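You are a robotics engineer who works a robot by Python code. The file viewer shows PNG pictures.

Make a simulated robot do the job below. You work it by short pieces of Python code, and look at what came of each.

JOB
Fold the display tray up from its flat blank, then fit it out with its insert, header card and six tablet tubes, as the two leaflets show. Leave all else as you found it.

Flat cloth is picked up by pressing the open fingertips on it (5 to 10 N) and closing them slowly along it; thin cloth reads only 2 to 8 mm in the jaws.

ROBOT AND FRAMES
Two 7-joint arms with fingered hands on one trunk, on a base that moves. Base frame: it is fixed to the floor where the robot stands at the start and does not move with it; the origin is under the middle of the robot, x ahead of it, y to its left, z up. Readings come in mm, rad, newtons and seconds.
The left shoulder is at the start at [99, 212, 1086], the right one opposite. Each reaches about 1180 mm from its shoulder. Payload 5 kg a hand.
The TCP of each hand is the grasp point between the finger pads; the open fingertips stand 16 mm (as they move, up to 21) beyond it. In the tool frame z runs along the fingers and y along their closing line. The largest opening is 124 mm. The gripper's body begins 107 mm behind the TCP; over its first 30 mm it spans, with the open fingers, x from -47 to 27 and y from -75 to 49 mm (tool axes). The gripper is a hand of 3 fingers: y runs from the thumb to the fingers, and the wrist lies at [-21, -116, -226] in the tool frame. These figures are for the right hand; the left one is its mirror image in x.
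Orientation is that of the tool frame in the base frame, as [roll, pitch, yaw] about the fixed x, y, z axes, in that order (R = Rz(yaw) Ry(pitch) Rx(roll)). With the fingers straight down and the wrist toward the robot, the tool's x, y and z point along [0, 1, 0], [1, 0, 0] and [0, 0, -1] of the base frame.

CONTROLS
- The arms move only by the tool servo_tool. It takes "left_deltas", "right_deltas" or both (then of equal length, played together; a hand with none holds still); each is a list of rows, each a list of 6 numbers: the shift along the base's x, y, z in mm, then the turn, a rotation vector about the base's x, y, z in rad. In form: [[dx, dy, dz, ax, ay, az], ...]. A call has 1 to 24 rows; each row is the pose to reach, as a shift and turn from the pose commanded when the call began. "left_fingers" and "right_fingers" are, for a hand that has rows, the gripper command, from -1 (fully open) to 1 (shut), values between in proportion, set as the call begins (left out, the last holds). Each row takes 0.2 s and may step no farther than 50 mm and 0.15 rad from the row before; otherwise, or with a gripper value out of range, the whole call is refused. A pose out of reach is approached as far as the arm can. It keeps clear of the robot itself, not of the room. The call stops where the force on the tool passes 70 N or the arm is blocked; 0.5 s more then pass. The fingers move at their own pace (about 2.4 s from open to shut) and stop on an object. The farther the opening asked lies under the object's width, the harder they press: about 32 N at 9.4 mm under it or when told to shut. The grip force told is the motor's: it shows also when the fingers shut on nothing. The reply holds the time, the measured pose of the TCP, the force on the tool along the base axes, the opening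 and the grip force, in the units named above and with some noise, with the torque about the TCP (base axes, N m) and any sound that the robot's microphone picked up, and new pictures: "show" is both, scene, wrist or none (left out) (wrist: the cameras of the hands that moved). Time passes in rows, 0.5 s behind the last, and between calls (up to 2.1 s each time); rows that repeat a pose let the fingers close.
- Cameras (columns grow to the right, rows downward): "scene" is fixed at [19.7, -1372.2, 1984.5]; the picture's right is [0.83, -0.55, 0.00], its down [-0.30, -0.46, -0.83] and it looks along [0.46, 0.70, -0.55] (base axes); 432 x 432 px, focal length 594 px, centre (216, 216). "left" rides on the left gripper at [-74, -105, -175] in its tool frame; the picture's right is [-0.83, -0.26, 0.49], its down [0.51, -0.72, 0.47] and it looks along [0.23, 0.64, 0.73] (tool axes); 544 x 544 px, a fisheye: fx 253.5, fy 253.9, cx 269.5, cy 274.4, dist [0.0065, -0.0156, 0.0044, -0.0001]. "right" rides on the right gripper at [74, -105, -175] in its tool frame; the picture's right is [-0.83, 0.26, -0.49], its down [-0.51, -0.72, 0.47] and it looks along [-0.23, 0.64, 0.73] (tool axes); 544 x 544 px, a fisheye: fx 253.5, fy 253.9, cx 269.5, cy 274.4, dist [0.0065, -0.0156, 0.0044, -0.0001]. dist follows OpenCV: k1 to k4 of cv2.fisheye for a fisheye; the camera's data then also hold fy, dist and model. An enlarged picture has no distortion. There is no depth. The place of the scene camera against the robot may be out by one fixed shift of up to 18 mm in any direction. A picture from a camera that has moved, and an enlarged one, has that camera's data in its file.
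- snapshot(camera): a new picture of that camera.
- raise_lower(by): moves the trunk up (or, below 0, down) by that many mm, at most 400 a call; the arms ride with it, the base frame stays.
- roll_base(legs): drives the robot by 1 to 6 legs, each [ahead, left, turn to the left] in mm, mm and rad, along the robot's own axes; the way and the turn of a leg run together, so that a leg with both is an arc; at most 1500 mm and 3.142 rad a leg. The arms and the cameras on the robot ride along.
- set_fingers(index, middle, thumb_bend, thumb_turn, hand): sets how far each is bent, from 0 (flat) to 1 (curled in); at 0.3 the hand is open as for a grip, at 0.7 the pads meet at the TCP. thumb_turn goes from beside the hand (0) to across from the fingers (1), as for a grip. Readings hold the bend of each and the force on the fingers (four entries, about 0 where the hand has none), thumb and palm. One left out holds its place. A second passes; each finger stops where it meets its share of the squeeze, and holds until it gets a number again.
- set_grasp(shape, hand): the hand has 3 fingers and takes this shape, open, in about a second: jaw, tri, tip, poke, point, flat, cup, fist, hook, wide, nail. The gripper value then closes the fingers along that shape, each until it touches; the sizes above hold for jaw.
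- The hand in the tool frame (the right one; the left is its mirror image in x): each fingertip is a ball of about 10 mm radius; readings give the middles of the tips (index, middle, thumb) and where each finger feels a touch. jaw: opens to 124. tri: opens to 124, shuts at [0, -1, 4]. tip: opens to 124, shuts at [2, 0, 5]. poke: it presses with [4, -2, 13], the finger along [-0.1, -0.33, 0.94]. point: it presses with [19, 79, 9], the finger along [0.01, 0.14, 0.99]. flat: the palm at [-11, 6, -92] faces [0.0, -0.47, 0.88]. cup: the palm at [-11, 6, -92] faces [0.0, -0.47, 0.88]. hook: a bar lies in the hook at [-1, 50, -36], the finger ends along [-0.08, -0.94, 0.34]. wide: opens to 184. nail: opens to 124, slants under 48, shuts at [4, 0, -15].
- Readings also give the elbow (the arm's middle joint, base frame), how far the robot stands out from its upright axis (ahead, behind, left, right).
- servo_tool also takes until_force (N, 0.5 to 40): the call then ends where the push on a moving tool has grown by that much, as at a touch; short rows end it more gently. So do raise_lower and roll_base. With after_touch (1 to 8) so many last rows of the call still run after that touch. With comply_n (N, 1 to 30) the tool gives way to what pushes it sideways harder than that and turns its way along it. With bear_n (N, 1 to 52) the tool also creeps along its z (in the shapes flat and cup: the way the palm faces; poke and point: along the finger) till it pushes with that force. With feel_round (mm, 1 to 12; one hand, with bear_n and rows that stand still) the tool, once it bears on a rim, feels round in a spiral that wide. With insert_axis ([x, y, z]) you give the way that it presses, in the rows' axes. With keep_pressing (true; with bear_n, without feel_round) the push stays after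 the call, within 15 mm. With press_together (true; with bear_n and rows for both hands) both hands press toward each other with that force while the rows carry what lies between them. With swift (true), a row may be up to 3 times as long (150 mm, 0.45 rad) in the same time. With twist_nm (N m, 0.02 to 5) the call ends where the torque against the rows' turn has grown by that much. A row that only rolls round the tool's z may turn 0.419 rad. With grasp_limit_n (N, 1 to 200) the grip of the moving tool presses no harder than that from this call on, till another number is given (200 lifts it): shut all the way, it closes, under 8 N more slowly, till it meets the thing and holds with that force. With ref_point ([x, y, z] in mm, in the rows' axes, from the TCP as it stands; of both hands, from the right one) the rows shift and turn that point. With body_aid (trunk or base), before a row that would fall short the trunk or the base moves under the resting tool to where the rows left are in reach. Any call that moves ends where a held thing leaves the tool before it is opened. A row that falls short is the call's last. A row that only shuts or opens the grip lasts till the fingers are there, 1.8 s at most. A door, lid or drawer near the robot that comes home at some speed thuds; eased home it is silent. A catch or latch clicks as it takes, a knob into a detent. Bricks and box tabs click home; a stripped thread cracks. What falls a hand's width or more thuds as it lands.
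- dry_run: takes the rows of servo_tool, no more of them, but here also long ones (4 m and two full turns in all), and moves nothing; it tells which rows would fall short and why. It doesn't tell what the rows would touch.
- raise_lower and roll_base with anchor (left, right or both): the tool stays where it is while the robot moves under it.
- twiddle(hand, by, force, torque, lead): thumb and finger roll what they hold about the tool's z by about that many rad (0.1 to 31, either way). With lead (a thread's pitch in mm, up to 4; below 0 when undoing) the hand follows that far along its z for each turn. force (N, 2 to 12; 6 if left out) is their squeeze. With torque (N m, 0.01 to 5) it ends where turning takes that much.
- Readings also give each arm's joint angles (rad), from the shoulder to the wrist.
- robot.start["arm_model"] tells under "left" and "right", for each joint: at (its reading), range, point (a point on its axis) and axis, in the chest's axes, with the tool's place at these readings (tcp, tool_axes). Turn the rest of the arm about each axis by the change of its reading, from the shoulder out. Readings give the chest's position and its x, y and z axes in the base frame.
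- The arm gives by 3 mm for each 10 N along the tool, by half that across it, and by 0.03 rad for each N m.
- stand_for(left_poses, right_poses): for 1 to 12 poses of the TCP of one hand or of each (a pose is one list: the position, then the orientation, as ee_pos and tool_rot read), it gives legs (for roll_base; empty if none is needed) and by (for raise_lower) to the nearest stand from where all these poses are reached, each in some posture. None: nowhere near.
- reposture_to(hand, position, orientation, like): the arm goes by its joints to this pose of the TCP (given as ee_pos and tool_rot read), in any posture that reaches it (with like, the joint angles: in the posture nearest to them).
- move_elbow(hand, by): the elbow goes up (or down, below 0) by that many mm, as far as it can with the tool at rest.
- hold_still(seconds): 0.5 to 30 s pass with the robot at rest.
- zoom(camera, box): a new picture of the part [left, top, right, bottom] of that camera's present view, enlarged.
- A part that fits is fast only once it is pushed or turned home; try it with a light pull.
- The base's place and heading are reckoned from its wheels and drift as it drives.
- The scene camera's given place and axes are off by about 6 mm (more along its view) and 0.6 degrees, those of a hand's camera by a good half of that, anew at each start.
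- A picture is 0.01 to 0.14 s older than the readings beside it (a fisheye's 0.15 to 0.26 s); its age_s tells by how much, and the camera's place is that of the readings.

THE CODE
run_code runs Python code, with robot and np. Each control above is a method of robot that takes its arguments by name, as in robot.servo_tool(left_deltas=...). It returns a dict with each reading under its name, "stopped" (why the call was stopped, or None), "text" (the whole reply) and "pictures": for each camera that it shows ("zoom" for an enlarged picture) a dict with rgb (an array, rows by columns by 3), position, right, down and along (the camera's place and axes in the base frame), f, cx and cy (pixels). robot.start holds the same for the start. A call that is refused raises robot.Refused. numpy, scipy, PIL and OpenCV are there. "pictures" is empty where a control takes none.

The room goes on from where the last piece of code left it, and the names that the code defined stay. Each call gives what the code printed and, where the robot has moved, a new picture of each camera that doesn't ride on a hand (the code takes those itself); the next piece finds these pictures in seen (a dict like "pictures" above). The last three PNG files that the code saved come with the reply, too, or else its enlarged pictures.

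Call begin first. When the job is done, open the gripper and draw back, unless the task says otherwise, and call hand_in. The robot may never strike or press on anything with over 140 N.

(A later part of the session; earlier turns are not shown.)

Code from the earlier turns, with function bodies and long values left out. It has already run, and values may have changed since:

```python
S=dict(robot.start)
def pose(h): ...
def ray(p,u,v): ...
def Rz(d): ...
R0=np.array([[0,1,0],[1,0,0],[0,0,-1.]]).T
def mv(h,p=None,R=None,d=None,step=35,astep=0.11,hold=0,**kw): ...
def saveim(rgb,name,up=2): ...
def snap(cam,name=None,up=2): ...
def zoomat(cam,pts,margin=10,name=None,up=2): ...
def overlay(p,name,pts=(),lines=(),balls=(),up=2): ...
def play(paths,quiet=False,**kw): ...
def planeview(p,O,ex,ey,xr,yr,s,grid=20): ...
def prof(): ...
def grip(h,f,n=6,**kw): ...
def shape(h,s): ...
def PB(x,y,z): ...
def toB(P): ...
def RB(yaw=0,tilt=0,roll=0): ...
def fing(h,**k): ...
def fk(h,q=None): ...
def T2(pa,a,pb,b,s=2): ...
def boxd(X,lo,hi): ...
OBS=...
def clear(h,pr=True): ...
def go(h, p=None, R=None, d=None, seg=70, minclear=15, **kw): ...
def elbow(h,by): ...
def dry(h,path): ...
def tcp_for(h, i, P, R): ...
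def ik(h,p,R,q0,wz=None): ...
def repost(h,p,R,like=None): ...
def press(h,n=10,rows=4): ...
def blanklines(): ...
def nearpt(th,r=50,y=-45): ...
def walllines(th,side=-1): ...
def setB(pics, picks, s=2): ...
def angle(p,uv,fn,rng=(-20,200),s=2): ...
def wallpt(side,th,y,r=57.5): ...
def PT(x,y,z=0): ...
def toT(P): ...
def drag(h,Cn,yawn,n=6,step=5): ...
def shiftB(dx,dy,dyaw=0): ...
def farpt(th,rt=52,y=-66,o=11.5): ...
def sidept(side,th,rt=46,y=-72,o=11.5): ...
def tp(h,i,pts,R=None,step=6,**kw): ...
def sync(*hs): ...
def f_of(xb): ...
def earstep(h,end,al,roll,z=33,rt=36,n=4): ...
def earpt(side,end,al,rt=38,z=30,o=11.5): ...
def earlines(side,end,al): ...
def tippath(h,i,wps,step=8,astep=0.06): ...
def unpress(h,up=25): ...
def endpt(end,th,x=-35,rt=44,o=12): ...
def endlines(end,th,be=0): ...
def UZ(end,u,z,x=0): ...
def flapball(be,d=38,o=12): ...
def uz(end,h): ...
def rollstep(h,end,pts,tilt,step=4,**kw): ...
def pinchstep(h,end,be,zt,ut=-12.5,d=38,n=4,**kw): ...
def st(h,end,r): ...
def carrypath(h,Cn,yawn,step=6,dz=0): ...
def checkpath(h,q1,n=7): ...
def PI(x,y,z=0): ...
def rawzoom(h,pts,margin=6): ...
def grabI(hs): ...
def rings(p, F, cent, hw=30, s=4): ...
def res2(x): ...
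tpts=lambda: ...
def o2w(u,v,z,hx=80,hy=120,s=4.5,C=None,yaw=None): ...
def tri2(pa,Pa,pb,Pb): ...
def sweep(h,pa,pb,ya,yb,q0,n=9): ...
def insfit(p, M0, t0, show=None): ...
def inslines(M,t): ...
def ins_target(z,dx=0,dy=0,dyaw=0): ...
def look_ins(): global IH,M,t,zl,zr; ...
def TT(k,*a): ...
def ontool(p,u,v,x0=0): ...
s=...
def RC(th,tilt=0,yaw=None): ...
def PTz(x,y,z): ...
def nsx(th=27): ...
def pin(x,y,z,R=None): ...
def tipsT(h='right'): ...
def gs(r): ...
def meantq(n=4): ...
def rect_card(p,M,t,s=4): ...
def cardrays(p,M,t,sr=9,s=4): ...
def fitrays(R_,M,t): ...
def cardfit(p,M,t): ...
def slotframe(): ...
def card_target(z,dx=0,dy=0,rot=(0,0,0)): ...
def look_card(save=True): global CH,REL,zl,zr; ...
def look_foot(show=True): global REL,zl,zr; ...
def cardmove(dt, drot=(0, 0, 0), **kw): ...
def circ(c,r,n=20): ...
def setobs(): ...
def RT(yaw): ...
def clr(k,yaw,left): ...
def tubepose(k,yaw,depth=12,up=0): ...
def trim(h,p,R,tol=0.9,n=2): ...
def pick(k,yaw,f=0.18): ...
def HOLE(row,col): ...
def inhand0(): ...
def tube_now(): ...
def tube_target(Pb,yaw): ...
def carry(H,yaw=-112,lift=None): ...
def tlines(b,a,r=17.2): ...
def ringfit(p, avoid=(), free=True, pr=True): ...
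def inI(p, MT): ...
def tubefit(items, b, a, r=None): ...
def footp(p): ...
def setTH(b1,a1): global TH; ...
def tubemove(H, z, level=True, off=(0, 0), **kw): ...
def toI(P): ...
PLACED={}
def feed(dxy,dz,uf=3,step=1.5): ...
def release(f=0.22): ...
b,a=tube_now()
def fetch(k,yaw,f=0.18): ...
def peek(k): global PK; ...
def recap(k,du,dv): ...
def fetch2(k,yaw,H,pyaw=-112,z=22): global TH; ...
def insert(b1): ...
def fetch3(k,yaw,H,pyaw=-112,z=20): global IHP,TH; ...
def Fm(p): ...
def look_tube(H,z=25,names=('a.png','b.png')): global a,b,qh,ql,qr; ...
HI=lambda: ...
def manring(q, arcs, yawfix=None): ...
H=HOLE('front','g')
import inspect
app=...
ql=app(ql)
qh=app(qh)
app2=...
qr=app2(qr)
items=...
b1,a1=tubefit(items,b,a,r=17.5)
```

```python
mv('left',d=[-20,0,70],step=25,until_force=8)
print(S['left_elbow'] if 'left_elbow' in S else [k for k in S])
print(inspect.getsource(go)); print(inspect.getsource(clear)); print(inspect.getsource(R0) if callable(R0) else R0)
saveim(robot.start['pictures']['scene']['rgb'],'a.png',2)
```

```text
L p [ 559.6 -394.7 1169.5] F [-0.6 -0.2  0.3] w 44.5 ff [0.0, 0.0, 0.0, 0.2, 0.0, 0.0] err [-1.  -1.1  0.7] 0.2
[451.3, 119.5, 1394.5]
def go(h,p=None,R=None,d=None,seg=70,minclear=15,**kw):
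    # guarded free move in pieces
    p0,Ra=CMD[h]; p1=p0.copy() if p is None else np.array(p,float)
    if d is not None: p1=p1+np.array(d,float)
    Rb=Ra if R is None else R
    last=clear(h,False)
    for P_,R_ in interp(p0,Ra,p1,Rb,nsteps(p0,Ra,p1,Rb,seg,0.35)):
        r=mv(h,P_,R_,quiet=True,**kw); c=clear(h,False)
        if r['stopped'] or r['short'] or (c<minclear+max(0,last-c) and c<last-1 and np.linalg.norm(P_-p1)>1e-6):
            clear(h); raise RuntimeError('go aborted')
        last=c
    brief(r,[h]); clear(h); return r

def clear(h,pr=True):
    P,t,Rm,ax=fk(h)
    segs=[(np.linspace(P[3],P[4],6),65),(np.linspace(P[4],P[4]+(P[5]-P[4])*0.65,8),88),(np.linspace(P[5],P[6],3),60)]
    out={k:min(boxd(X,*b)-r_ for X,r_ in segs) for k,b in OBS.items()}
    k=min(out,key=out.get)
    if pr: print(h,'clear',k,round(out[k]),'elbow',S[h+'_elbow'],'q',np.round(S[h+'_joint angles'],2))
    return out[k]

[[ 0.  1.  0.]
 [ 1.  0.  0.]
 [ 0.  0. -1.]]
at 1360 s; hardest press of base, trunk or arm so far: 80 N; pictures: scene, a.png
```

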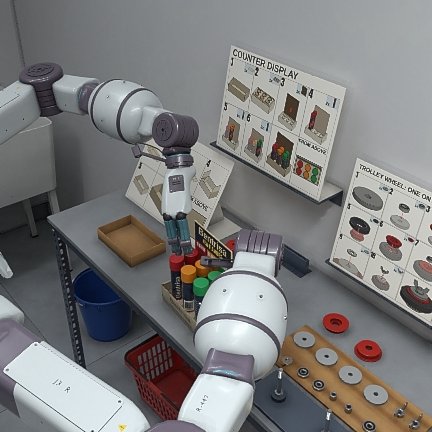

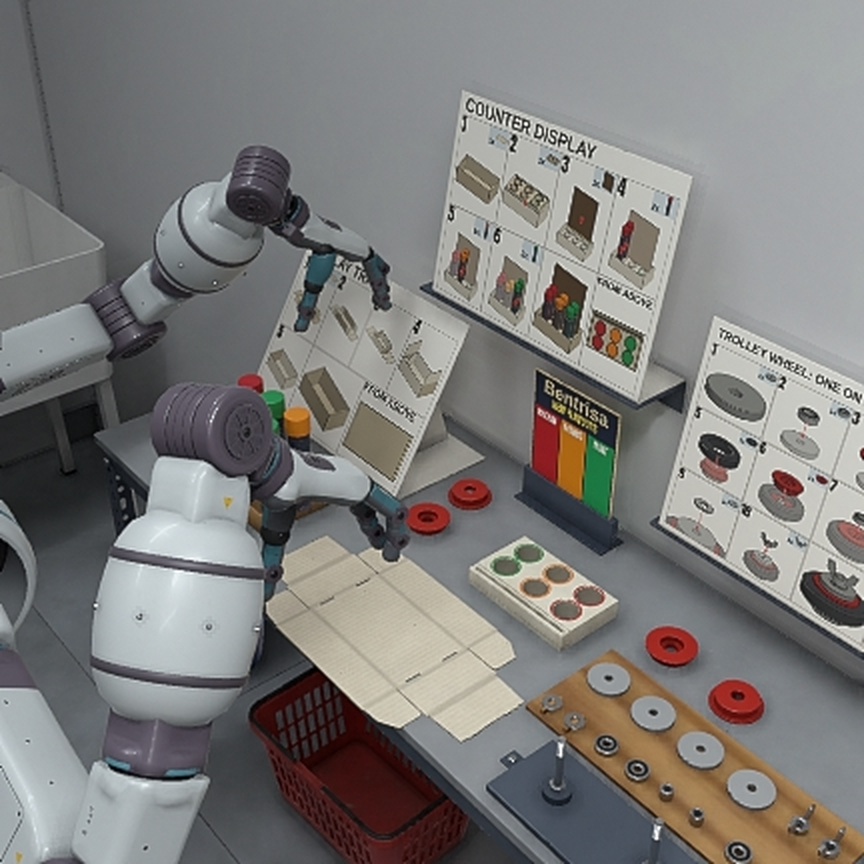

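```python
print(OBS)
go('left',p=[520,-120,1190],R=Rz(np.radians(-60))@R0,until_force=12)
go('right',p=[540,-600,1170],until_force=12)
snap('left','a.png'); snap('right','b.png')
```

```text
{'axles': ([590, -1000, 860], [680, -680, 970]), 'table': ([520, -1200, 700], [1100, 330, 865]), 'leaflet': ([800, -100, 860], [1000, 250, 1000]), 'leaftop': ([880, -100, 860], [1000, 250, 1130]), 'shelf': ([925, -435, 1130], [1100, 20, 1500]), 'trolley': ([950, -1000, 950], [1100, -520, 1400]), 'card': ([678, -424, 860], [696, -250, 1102])}
L p [ 520.3 -120.1 1189.2] F [ 0.3 -0.2  0.9] w 44.5 ff [0.0, 0.1, 0.1, 0.0, 0.0, 0.0] err [ 0.3 -0.1 -0.8] 0.2
left clear card 332 elbow [239.2, 315.5, 1429.2] q [ 2.33  1.16 -1.87  2.46  1.17 -1.33  1.34]
R p [ 541.2 -600.3 1169.5] F [ 0.4 -0.8  0.2] w 24.1 ff [0.0, 0.1, 0.0, 0.0, 0.1, 0.0] err [ 1.2 -0.3 -0.5] 0.1
right clear axles 330 elbow [155.8, -992.8, 1318.2] q [ 1.52  1.37 -1.08  2.22  1.59 -1.1   0.05]
at 1379 s; hardest press of base, trunk or arm so far: 80 N; pictures: scene, a.png, b.png
```

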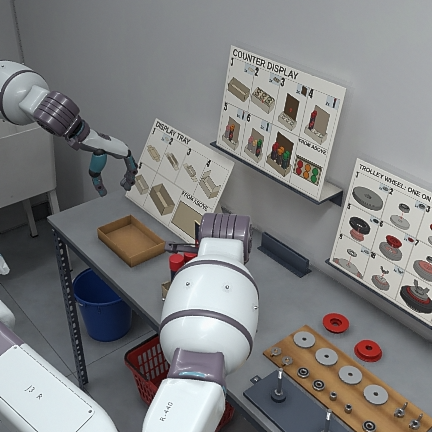

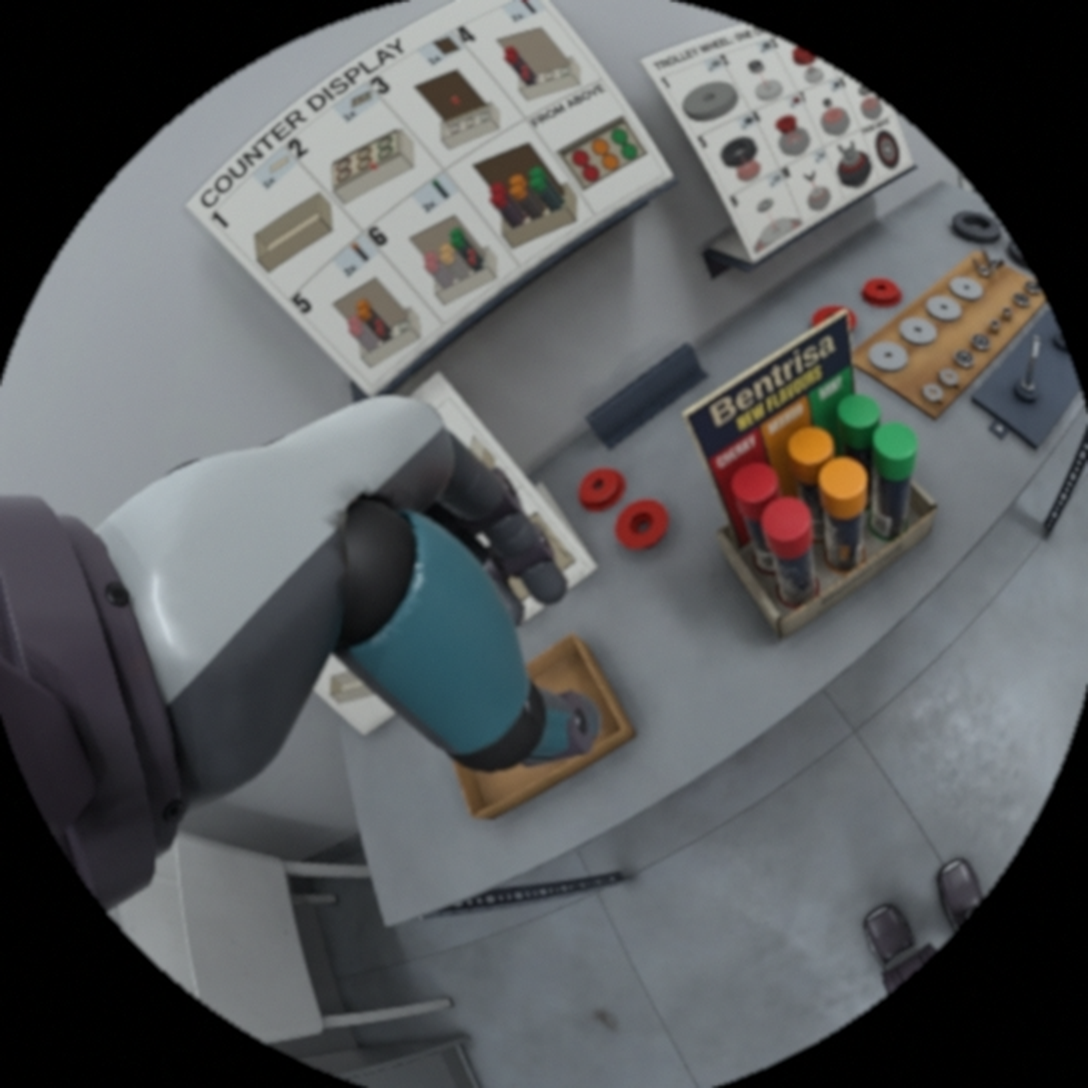

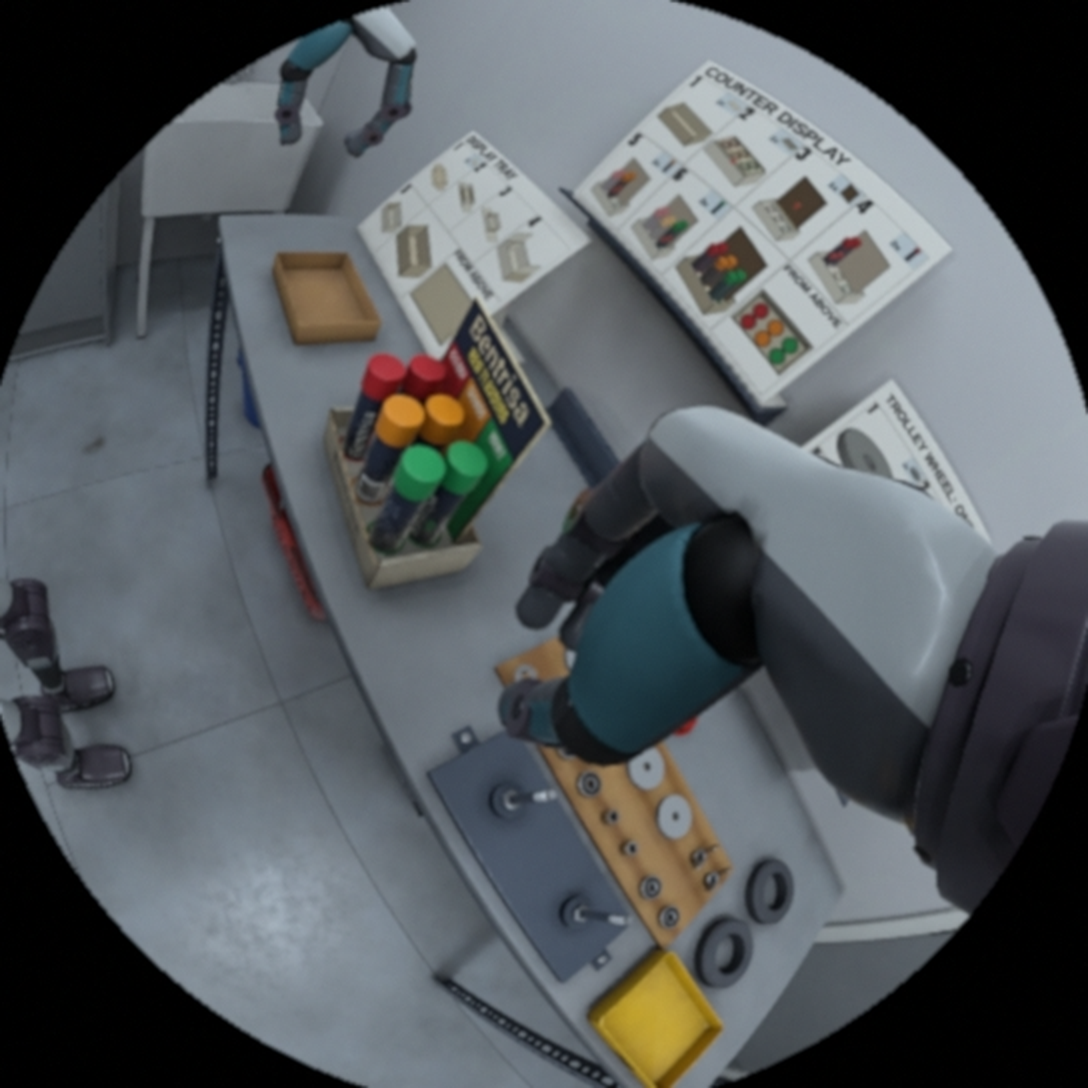

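```python
P=np.array([[x,y,z] for x in(575,705) for y in(-435,-240) for z in (860,1100)])
zoomat('left',P,2,'a.png'); zoomat('right',P,2,'b.png')
q=robot.zoom(camera='left',box=[85,0,345,260])['pictures']['zoom']; saveim(q['rgb'],'c.png',2)
```

```text
at 1379 s; hardest press of base, trunk or arm so far: 80 N; pictures: a.png, b.png, c.png
```

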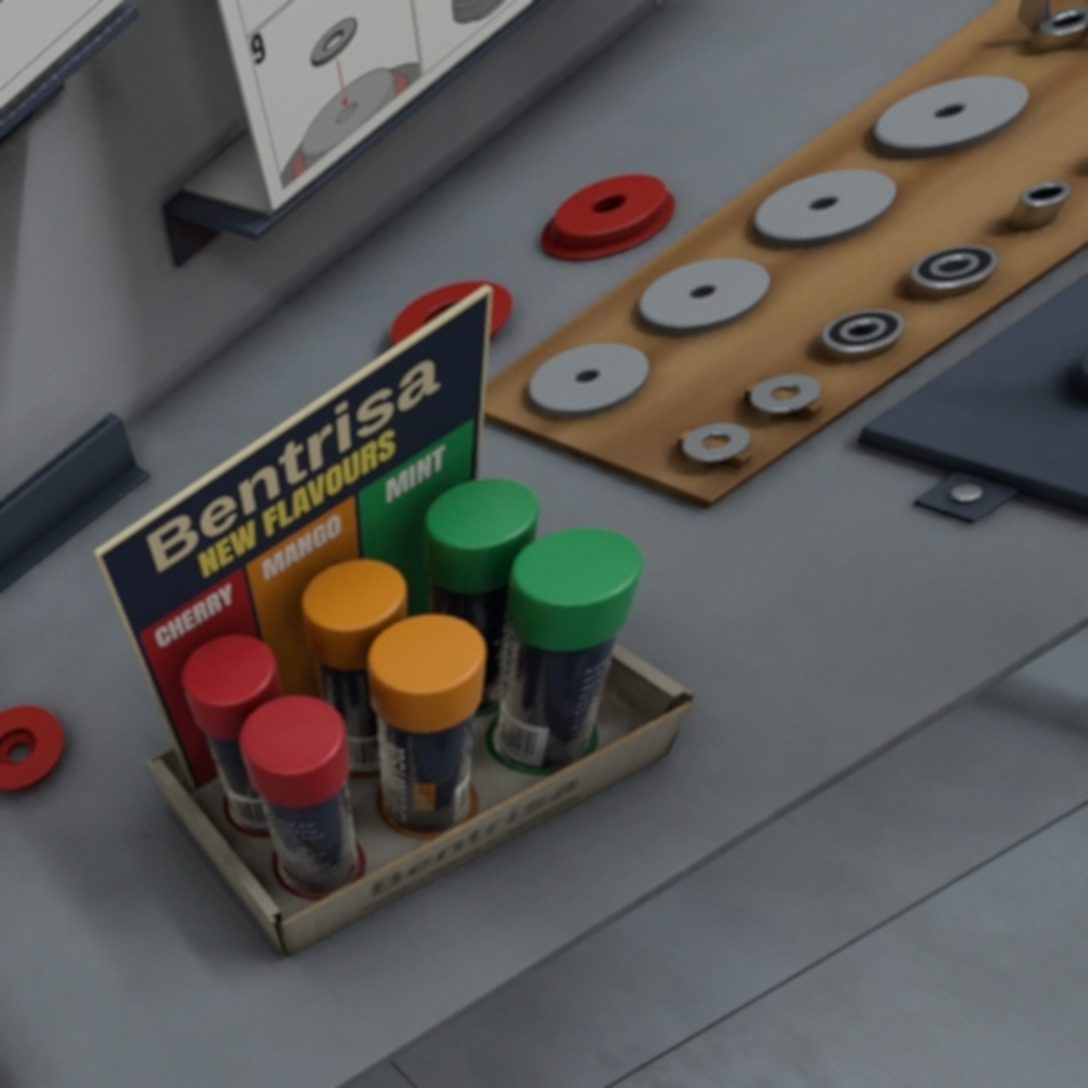

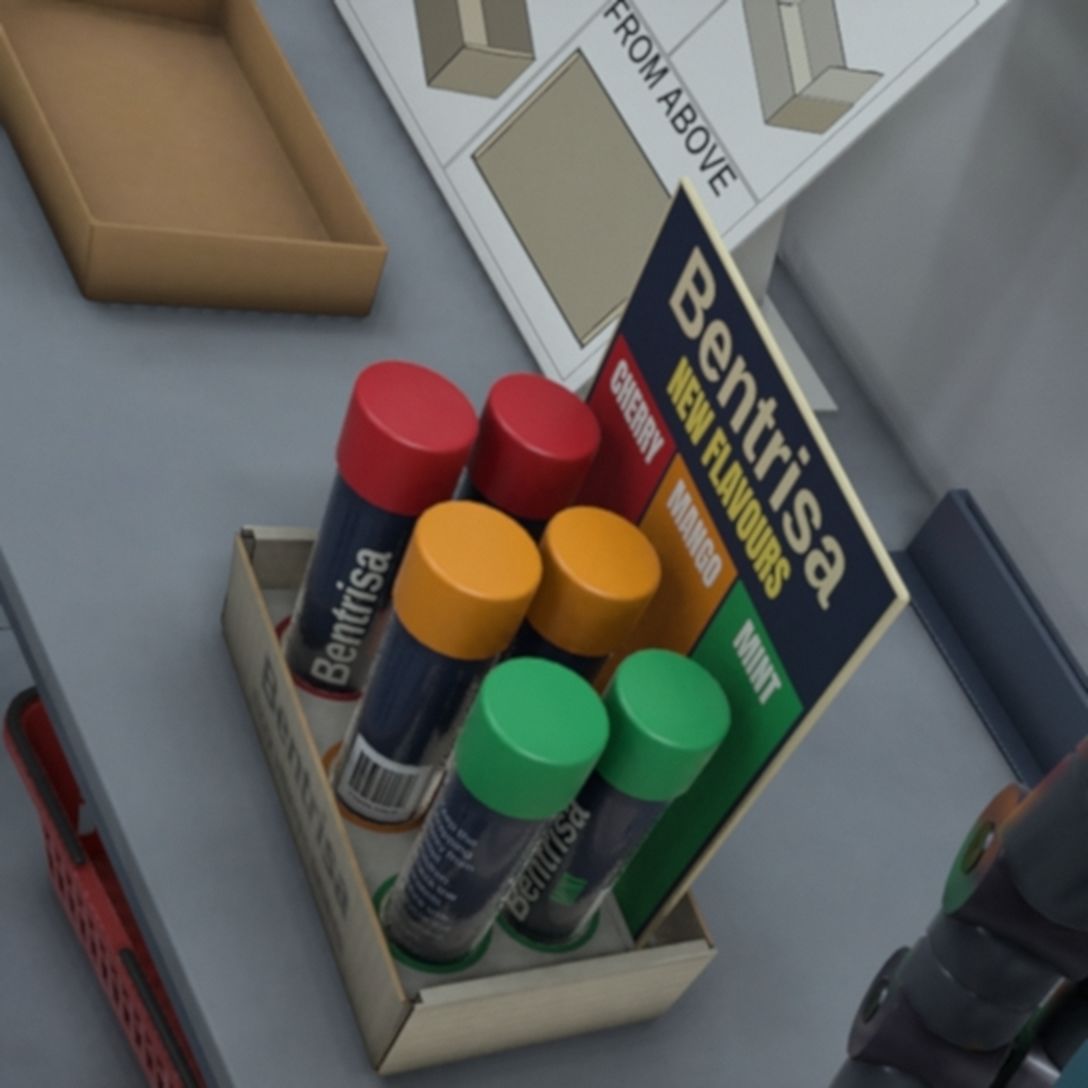

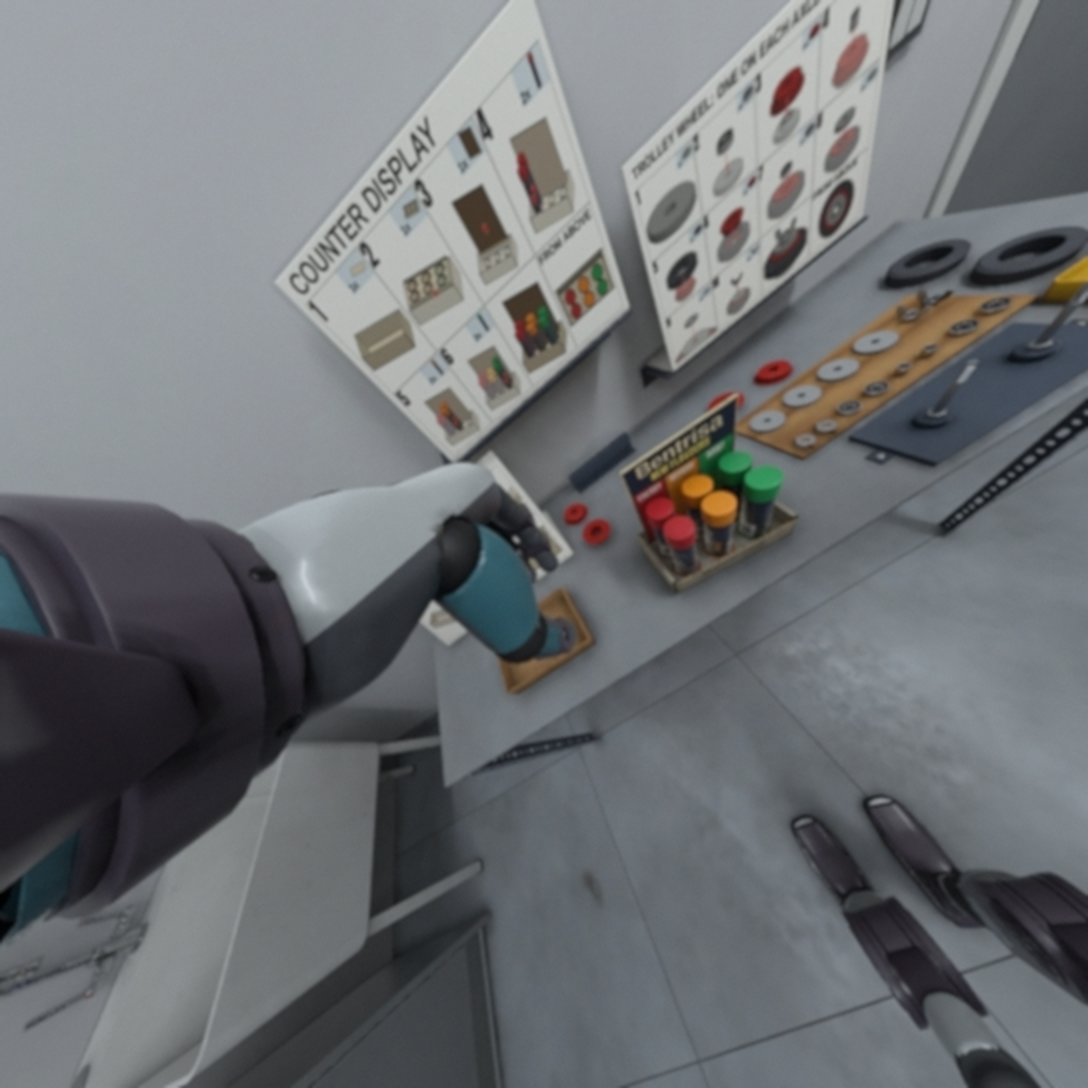

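```python
zl=zoomat('left',P,2); zr=zoomat('right',P,2)
def tri2(u,v):
    A=np.zeros((3,3)); B=np.zeros(3); rs=[ray(zl,u[0]/2,u[1]/2),ray(zr,v[0]/2,v[1]/2)]
    for o,d in rs:
        d=d/np.linalg.norm(d); M=np.eye(3)-np.outer(d,d); A+=M; B+=M@o
    X=np.linalg.solve(A,B); return X,[round(float(np.linalg.norm(np.cross(X-o,d/np.linalg.norm(d)))),1) for o,d in rs]
for n,u,v in [('cardL',(97,550),(684,178)),('cardR',(490,286),(908,598)),('rb',(230,672),(544,416)),('rf',(294,735),(414,410)),('ob',(354,595),(602,554)),('of',(427,657),(477,552)),('gb',(482,515),(669,701)),('gf',(576,567),(546,712)),('rim FL',(277,918),(240,533)),('rim FR',(692,698),(412,1000))]:
    print(n,*tri2(u,v))
for r_ in('back','front'):
    for c_ in 'rog': print(r_,c_,HOLE(r_,c_))
```

```text
cardL [ 683.76 -248.49 1099.59] [0.3, 0.3]
cardR [ 687.56 -417.18 1098.62] [0.3, 0.3]
rb [ 652.2  -274.64 1020.49] [0.7, 0.7]
rf [ 607.21 -276.21 1019.9 ] [0.3, 0.3]
ob [ 652.29 -334.28 1020.48] [0.1, 0.1]
of [ 608.6  -334.43 1019.7 ] [0.3, 0.3]
gb [ 654.17 -392.85 1019.4 ] [0.2, 0.2]
gf [ 609.89 -395.47 1020.07] [0.1, 0.1]
rim FL [ 580.1  -237.82  917.96] [0.6, 0.6]
rim FR [ 581.75 -436.34  919.21] [0.7, 0.7]
back r [ 651.63 -276.67  892.  ]
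back o [ 653.09 -336.65  892.  ]
back g [ 654.56 -396.63  892.  ]
front r [ 606.64 -277.77  892.  ]
front o [ 608.11 -337.75  892.  ]
front g [ 609.57 -397.73  892.  ]
at 1379 s; hardest press of base, trunk or arm so far: 80 N; pictures: 1650_zoom.png, 1652_zoom.png
```

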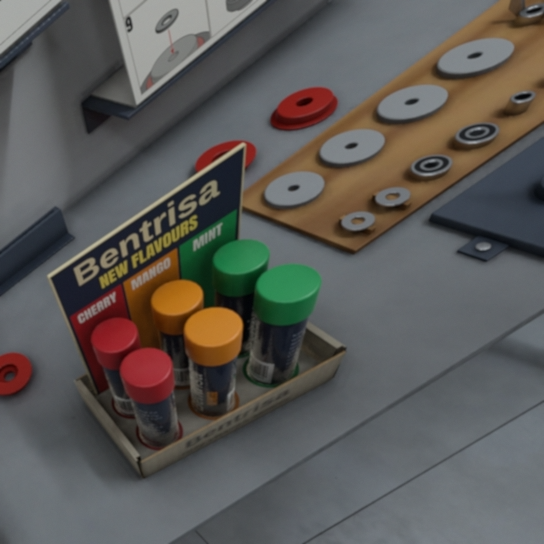

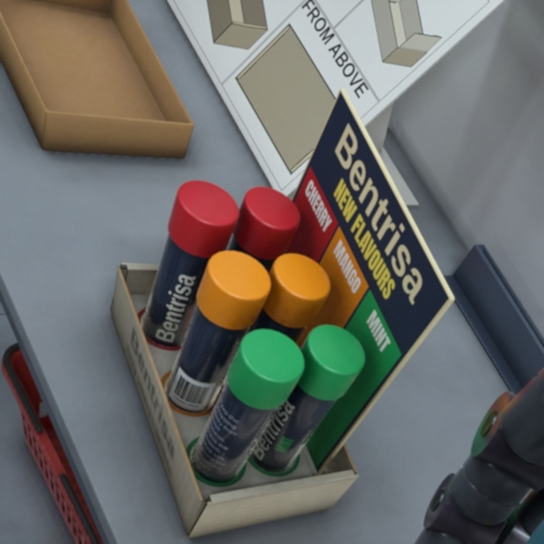

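```python
go('right',p=[400,-680,1150],R=Rz(np.radians(15))@R0,until_force=12)
go('left',p=[440,-20,1190],R=Rz(np.radians(-25))@R0,until_force=12)
grip('right',-1,n=8); grip('left',-1,n=8)
r=robot.hold_still(seconds=3)
s=snap('scene'); im=np.hstack([robot.start['pictures']['scene']['rgb'],s['rgb']]); saveim(im,'a.png',2)
snap('left','b.png'); snap('right','c.png')
```

```text
R p [ 447.4 -654.6 1156.7] F [-0.3 -0.1 -0.3] w 24.1 ff [0.0, 0.0, 0.0, 0.0, 0.1, 0.0] err [47.4 25.4  6.7] 14.5
  > right hand out of reach, approached as far as the arm can: row 1 (row 1: joint 4 at its end (1 is at the shoulder); short by 16.0 mm and 0.07 rad)
right clear axles 366 elbow [20.9, -1011.4, 1358.2] q [ 1.46  1.67 -1.08  2.51  1.29 -1.08  0.68]
Traceback (most recent call last):
  File "code185", line 1, in <module>
    go('right',p=[400,-680,1150],R=Rz(np.radians(15))@R0,until_force=12)
    ~~^^^^^^^^^^^^^^^^^^^^^^^^^^^^^^^^^^^^^^^^^^^^^^^^^^^^^^^^^^^^^^^^^^
  File "code18", line 26, in go
    clear(h); raise RuntimeError('go aborted')
              ^^^^^^^^^^^^^^^^^^^^^^^^^^^^^^^^
RuntimeError: go aborted
at 1384 s; hardest press of base, trunk or arm so far: 80 N; pictures: scene
```

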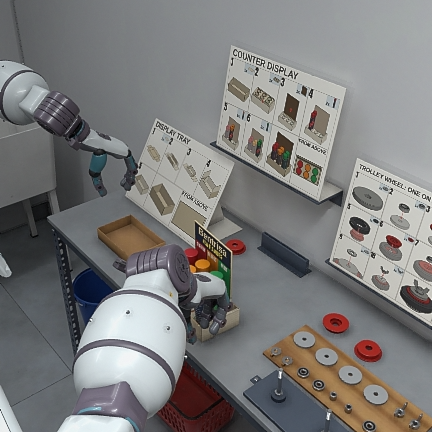

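```python
sync('right'); sync('left')
grip('right',-1,n=8); grip('left',-1,n=8)
r=robot.hold_still(seconds=3)
s=snap('scene'); im=np.hstack([robot.start['pictures']['scene']['rgb'],s['rgb']]); saveim(im,'a.png',2)
snap('left','b.png'); snap('right','c.png')
```

```text
R p [ 447.7 -654.6 1156.5] F [-0.2  0.3 -0.1] w 117.1 ff [0.0, 0.1, 0.0, 0.0, 0.0, 0.0] err [0. 0. 0.] 0.0
  > left_mean force: [0.04, 0.0, -0.01]
  > right_mean force: [0.03, -0.14, 0.09]
L p [ 520.5 -120.5 1189.4] F [ 0.  -0.2  0.3] w 121.4 ff [0.1, 0.0, 0.1, 0.0, 0.0, 0.1] err [-0.1  0.   0.1] 0.0
  > left_mean force: [-0.15, 0.02, 0.11]
  > right_mean force: [-0.15, 0.03, 0.03]
at 1400 s; hardest press of base, trunk or arm so far: 80 N; pictures: scene, a.png, b.png, c.png
```

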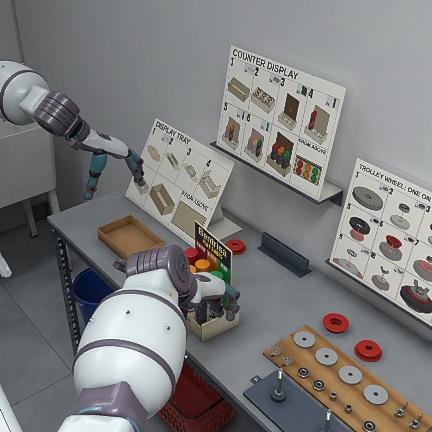

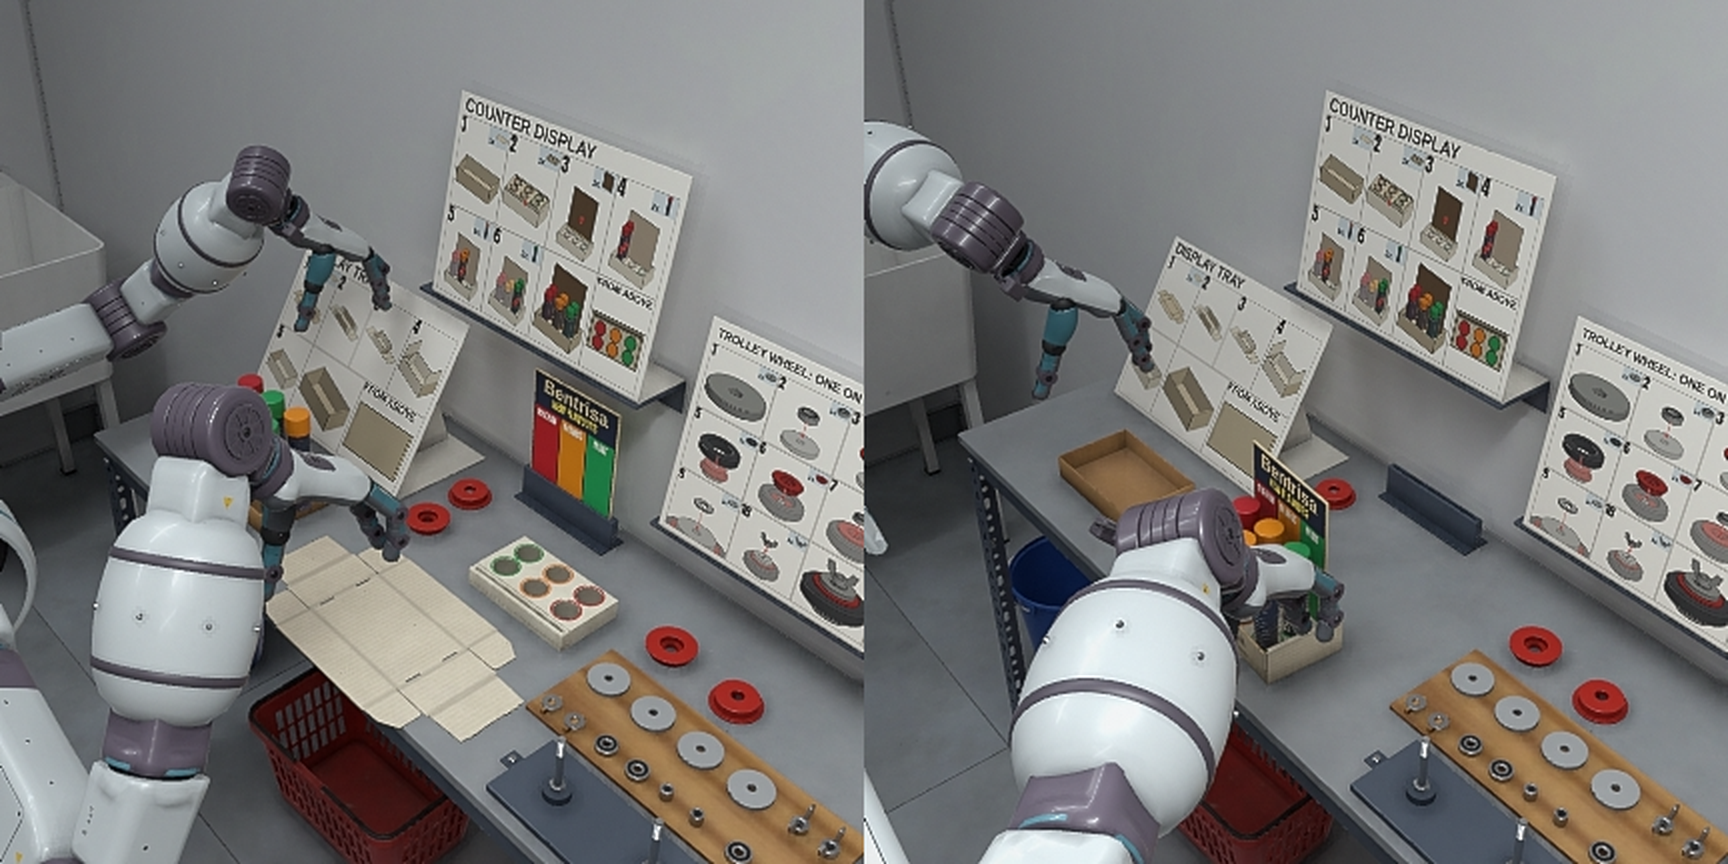

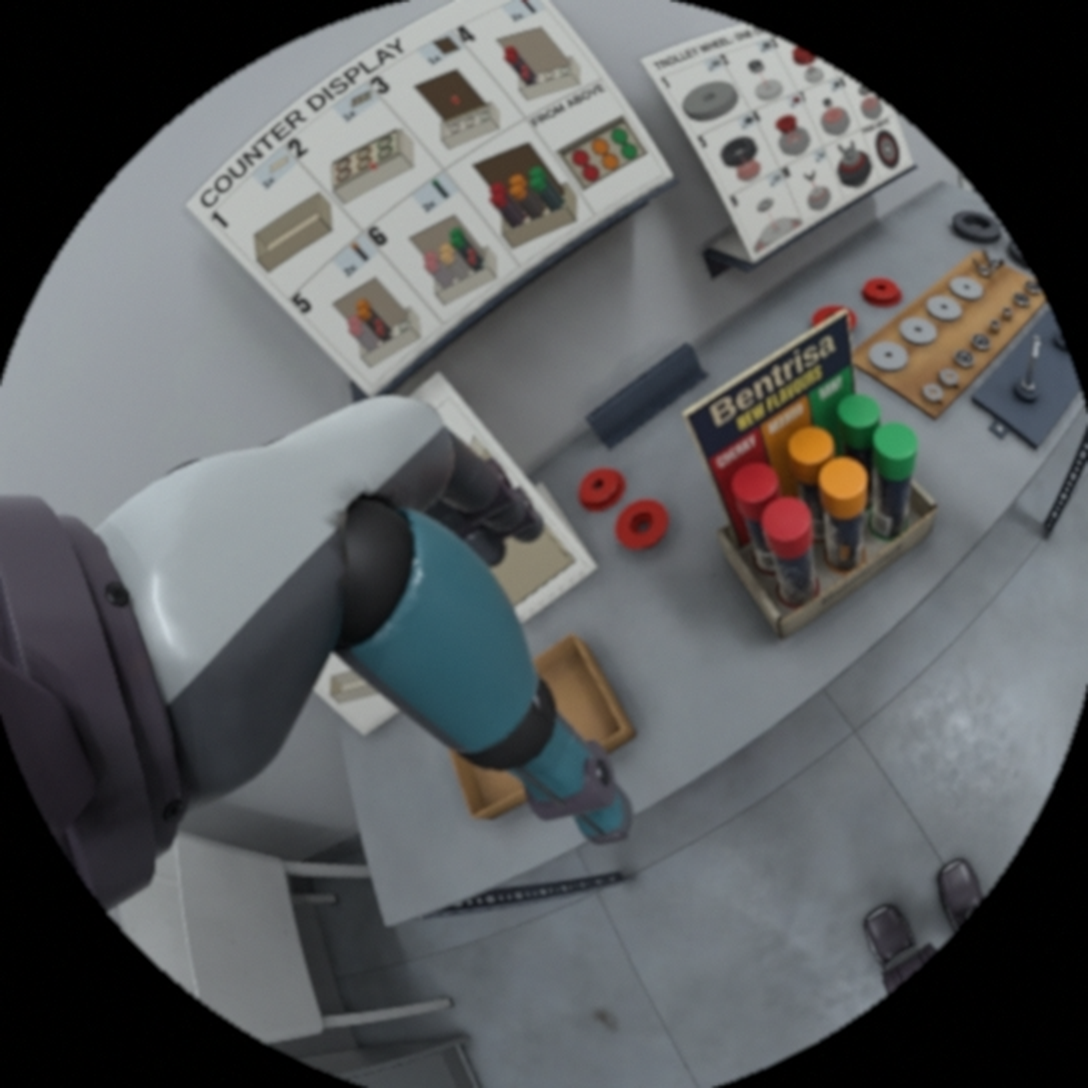

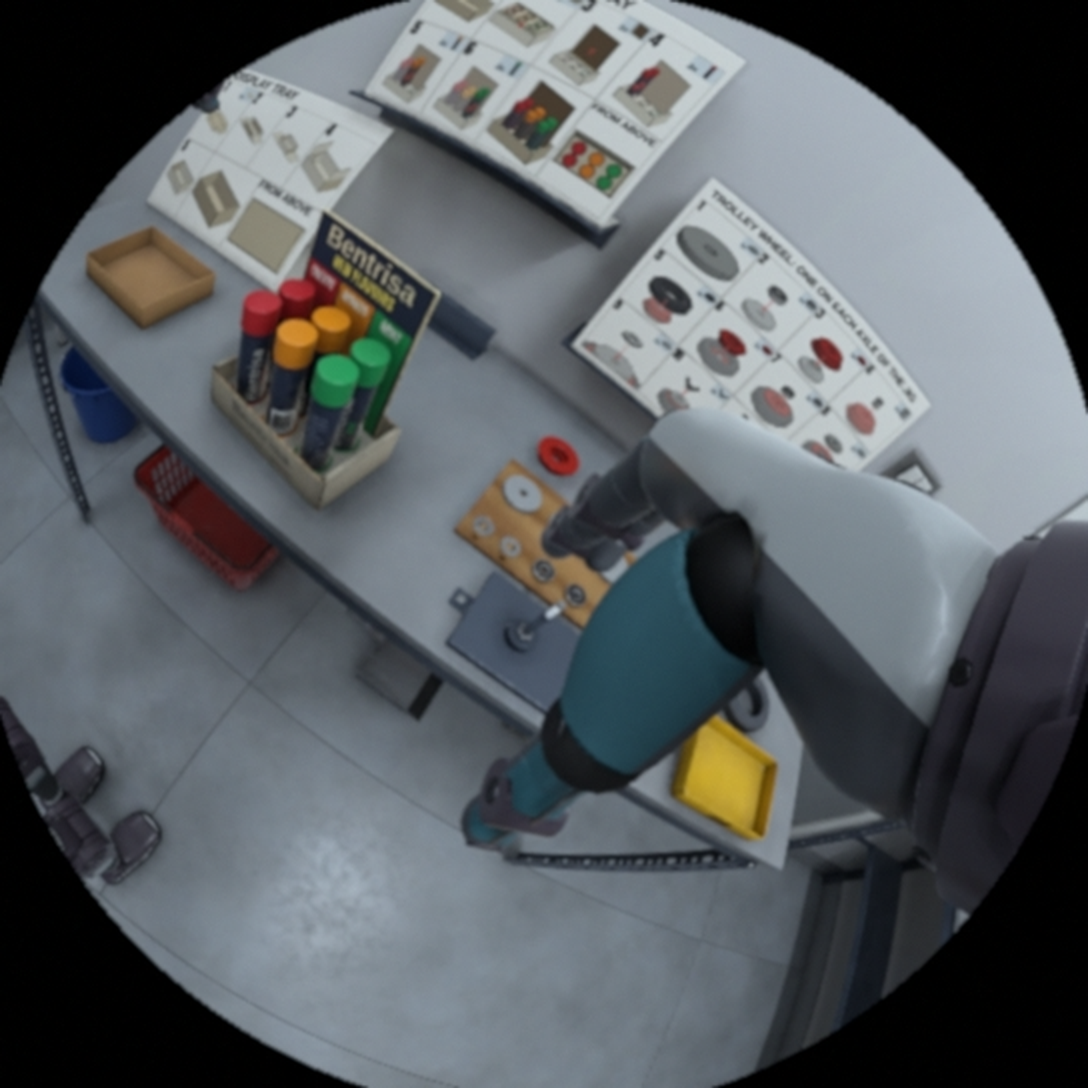

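Request:
hand_in()

```text
Handed in.
```

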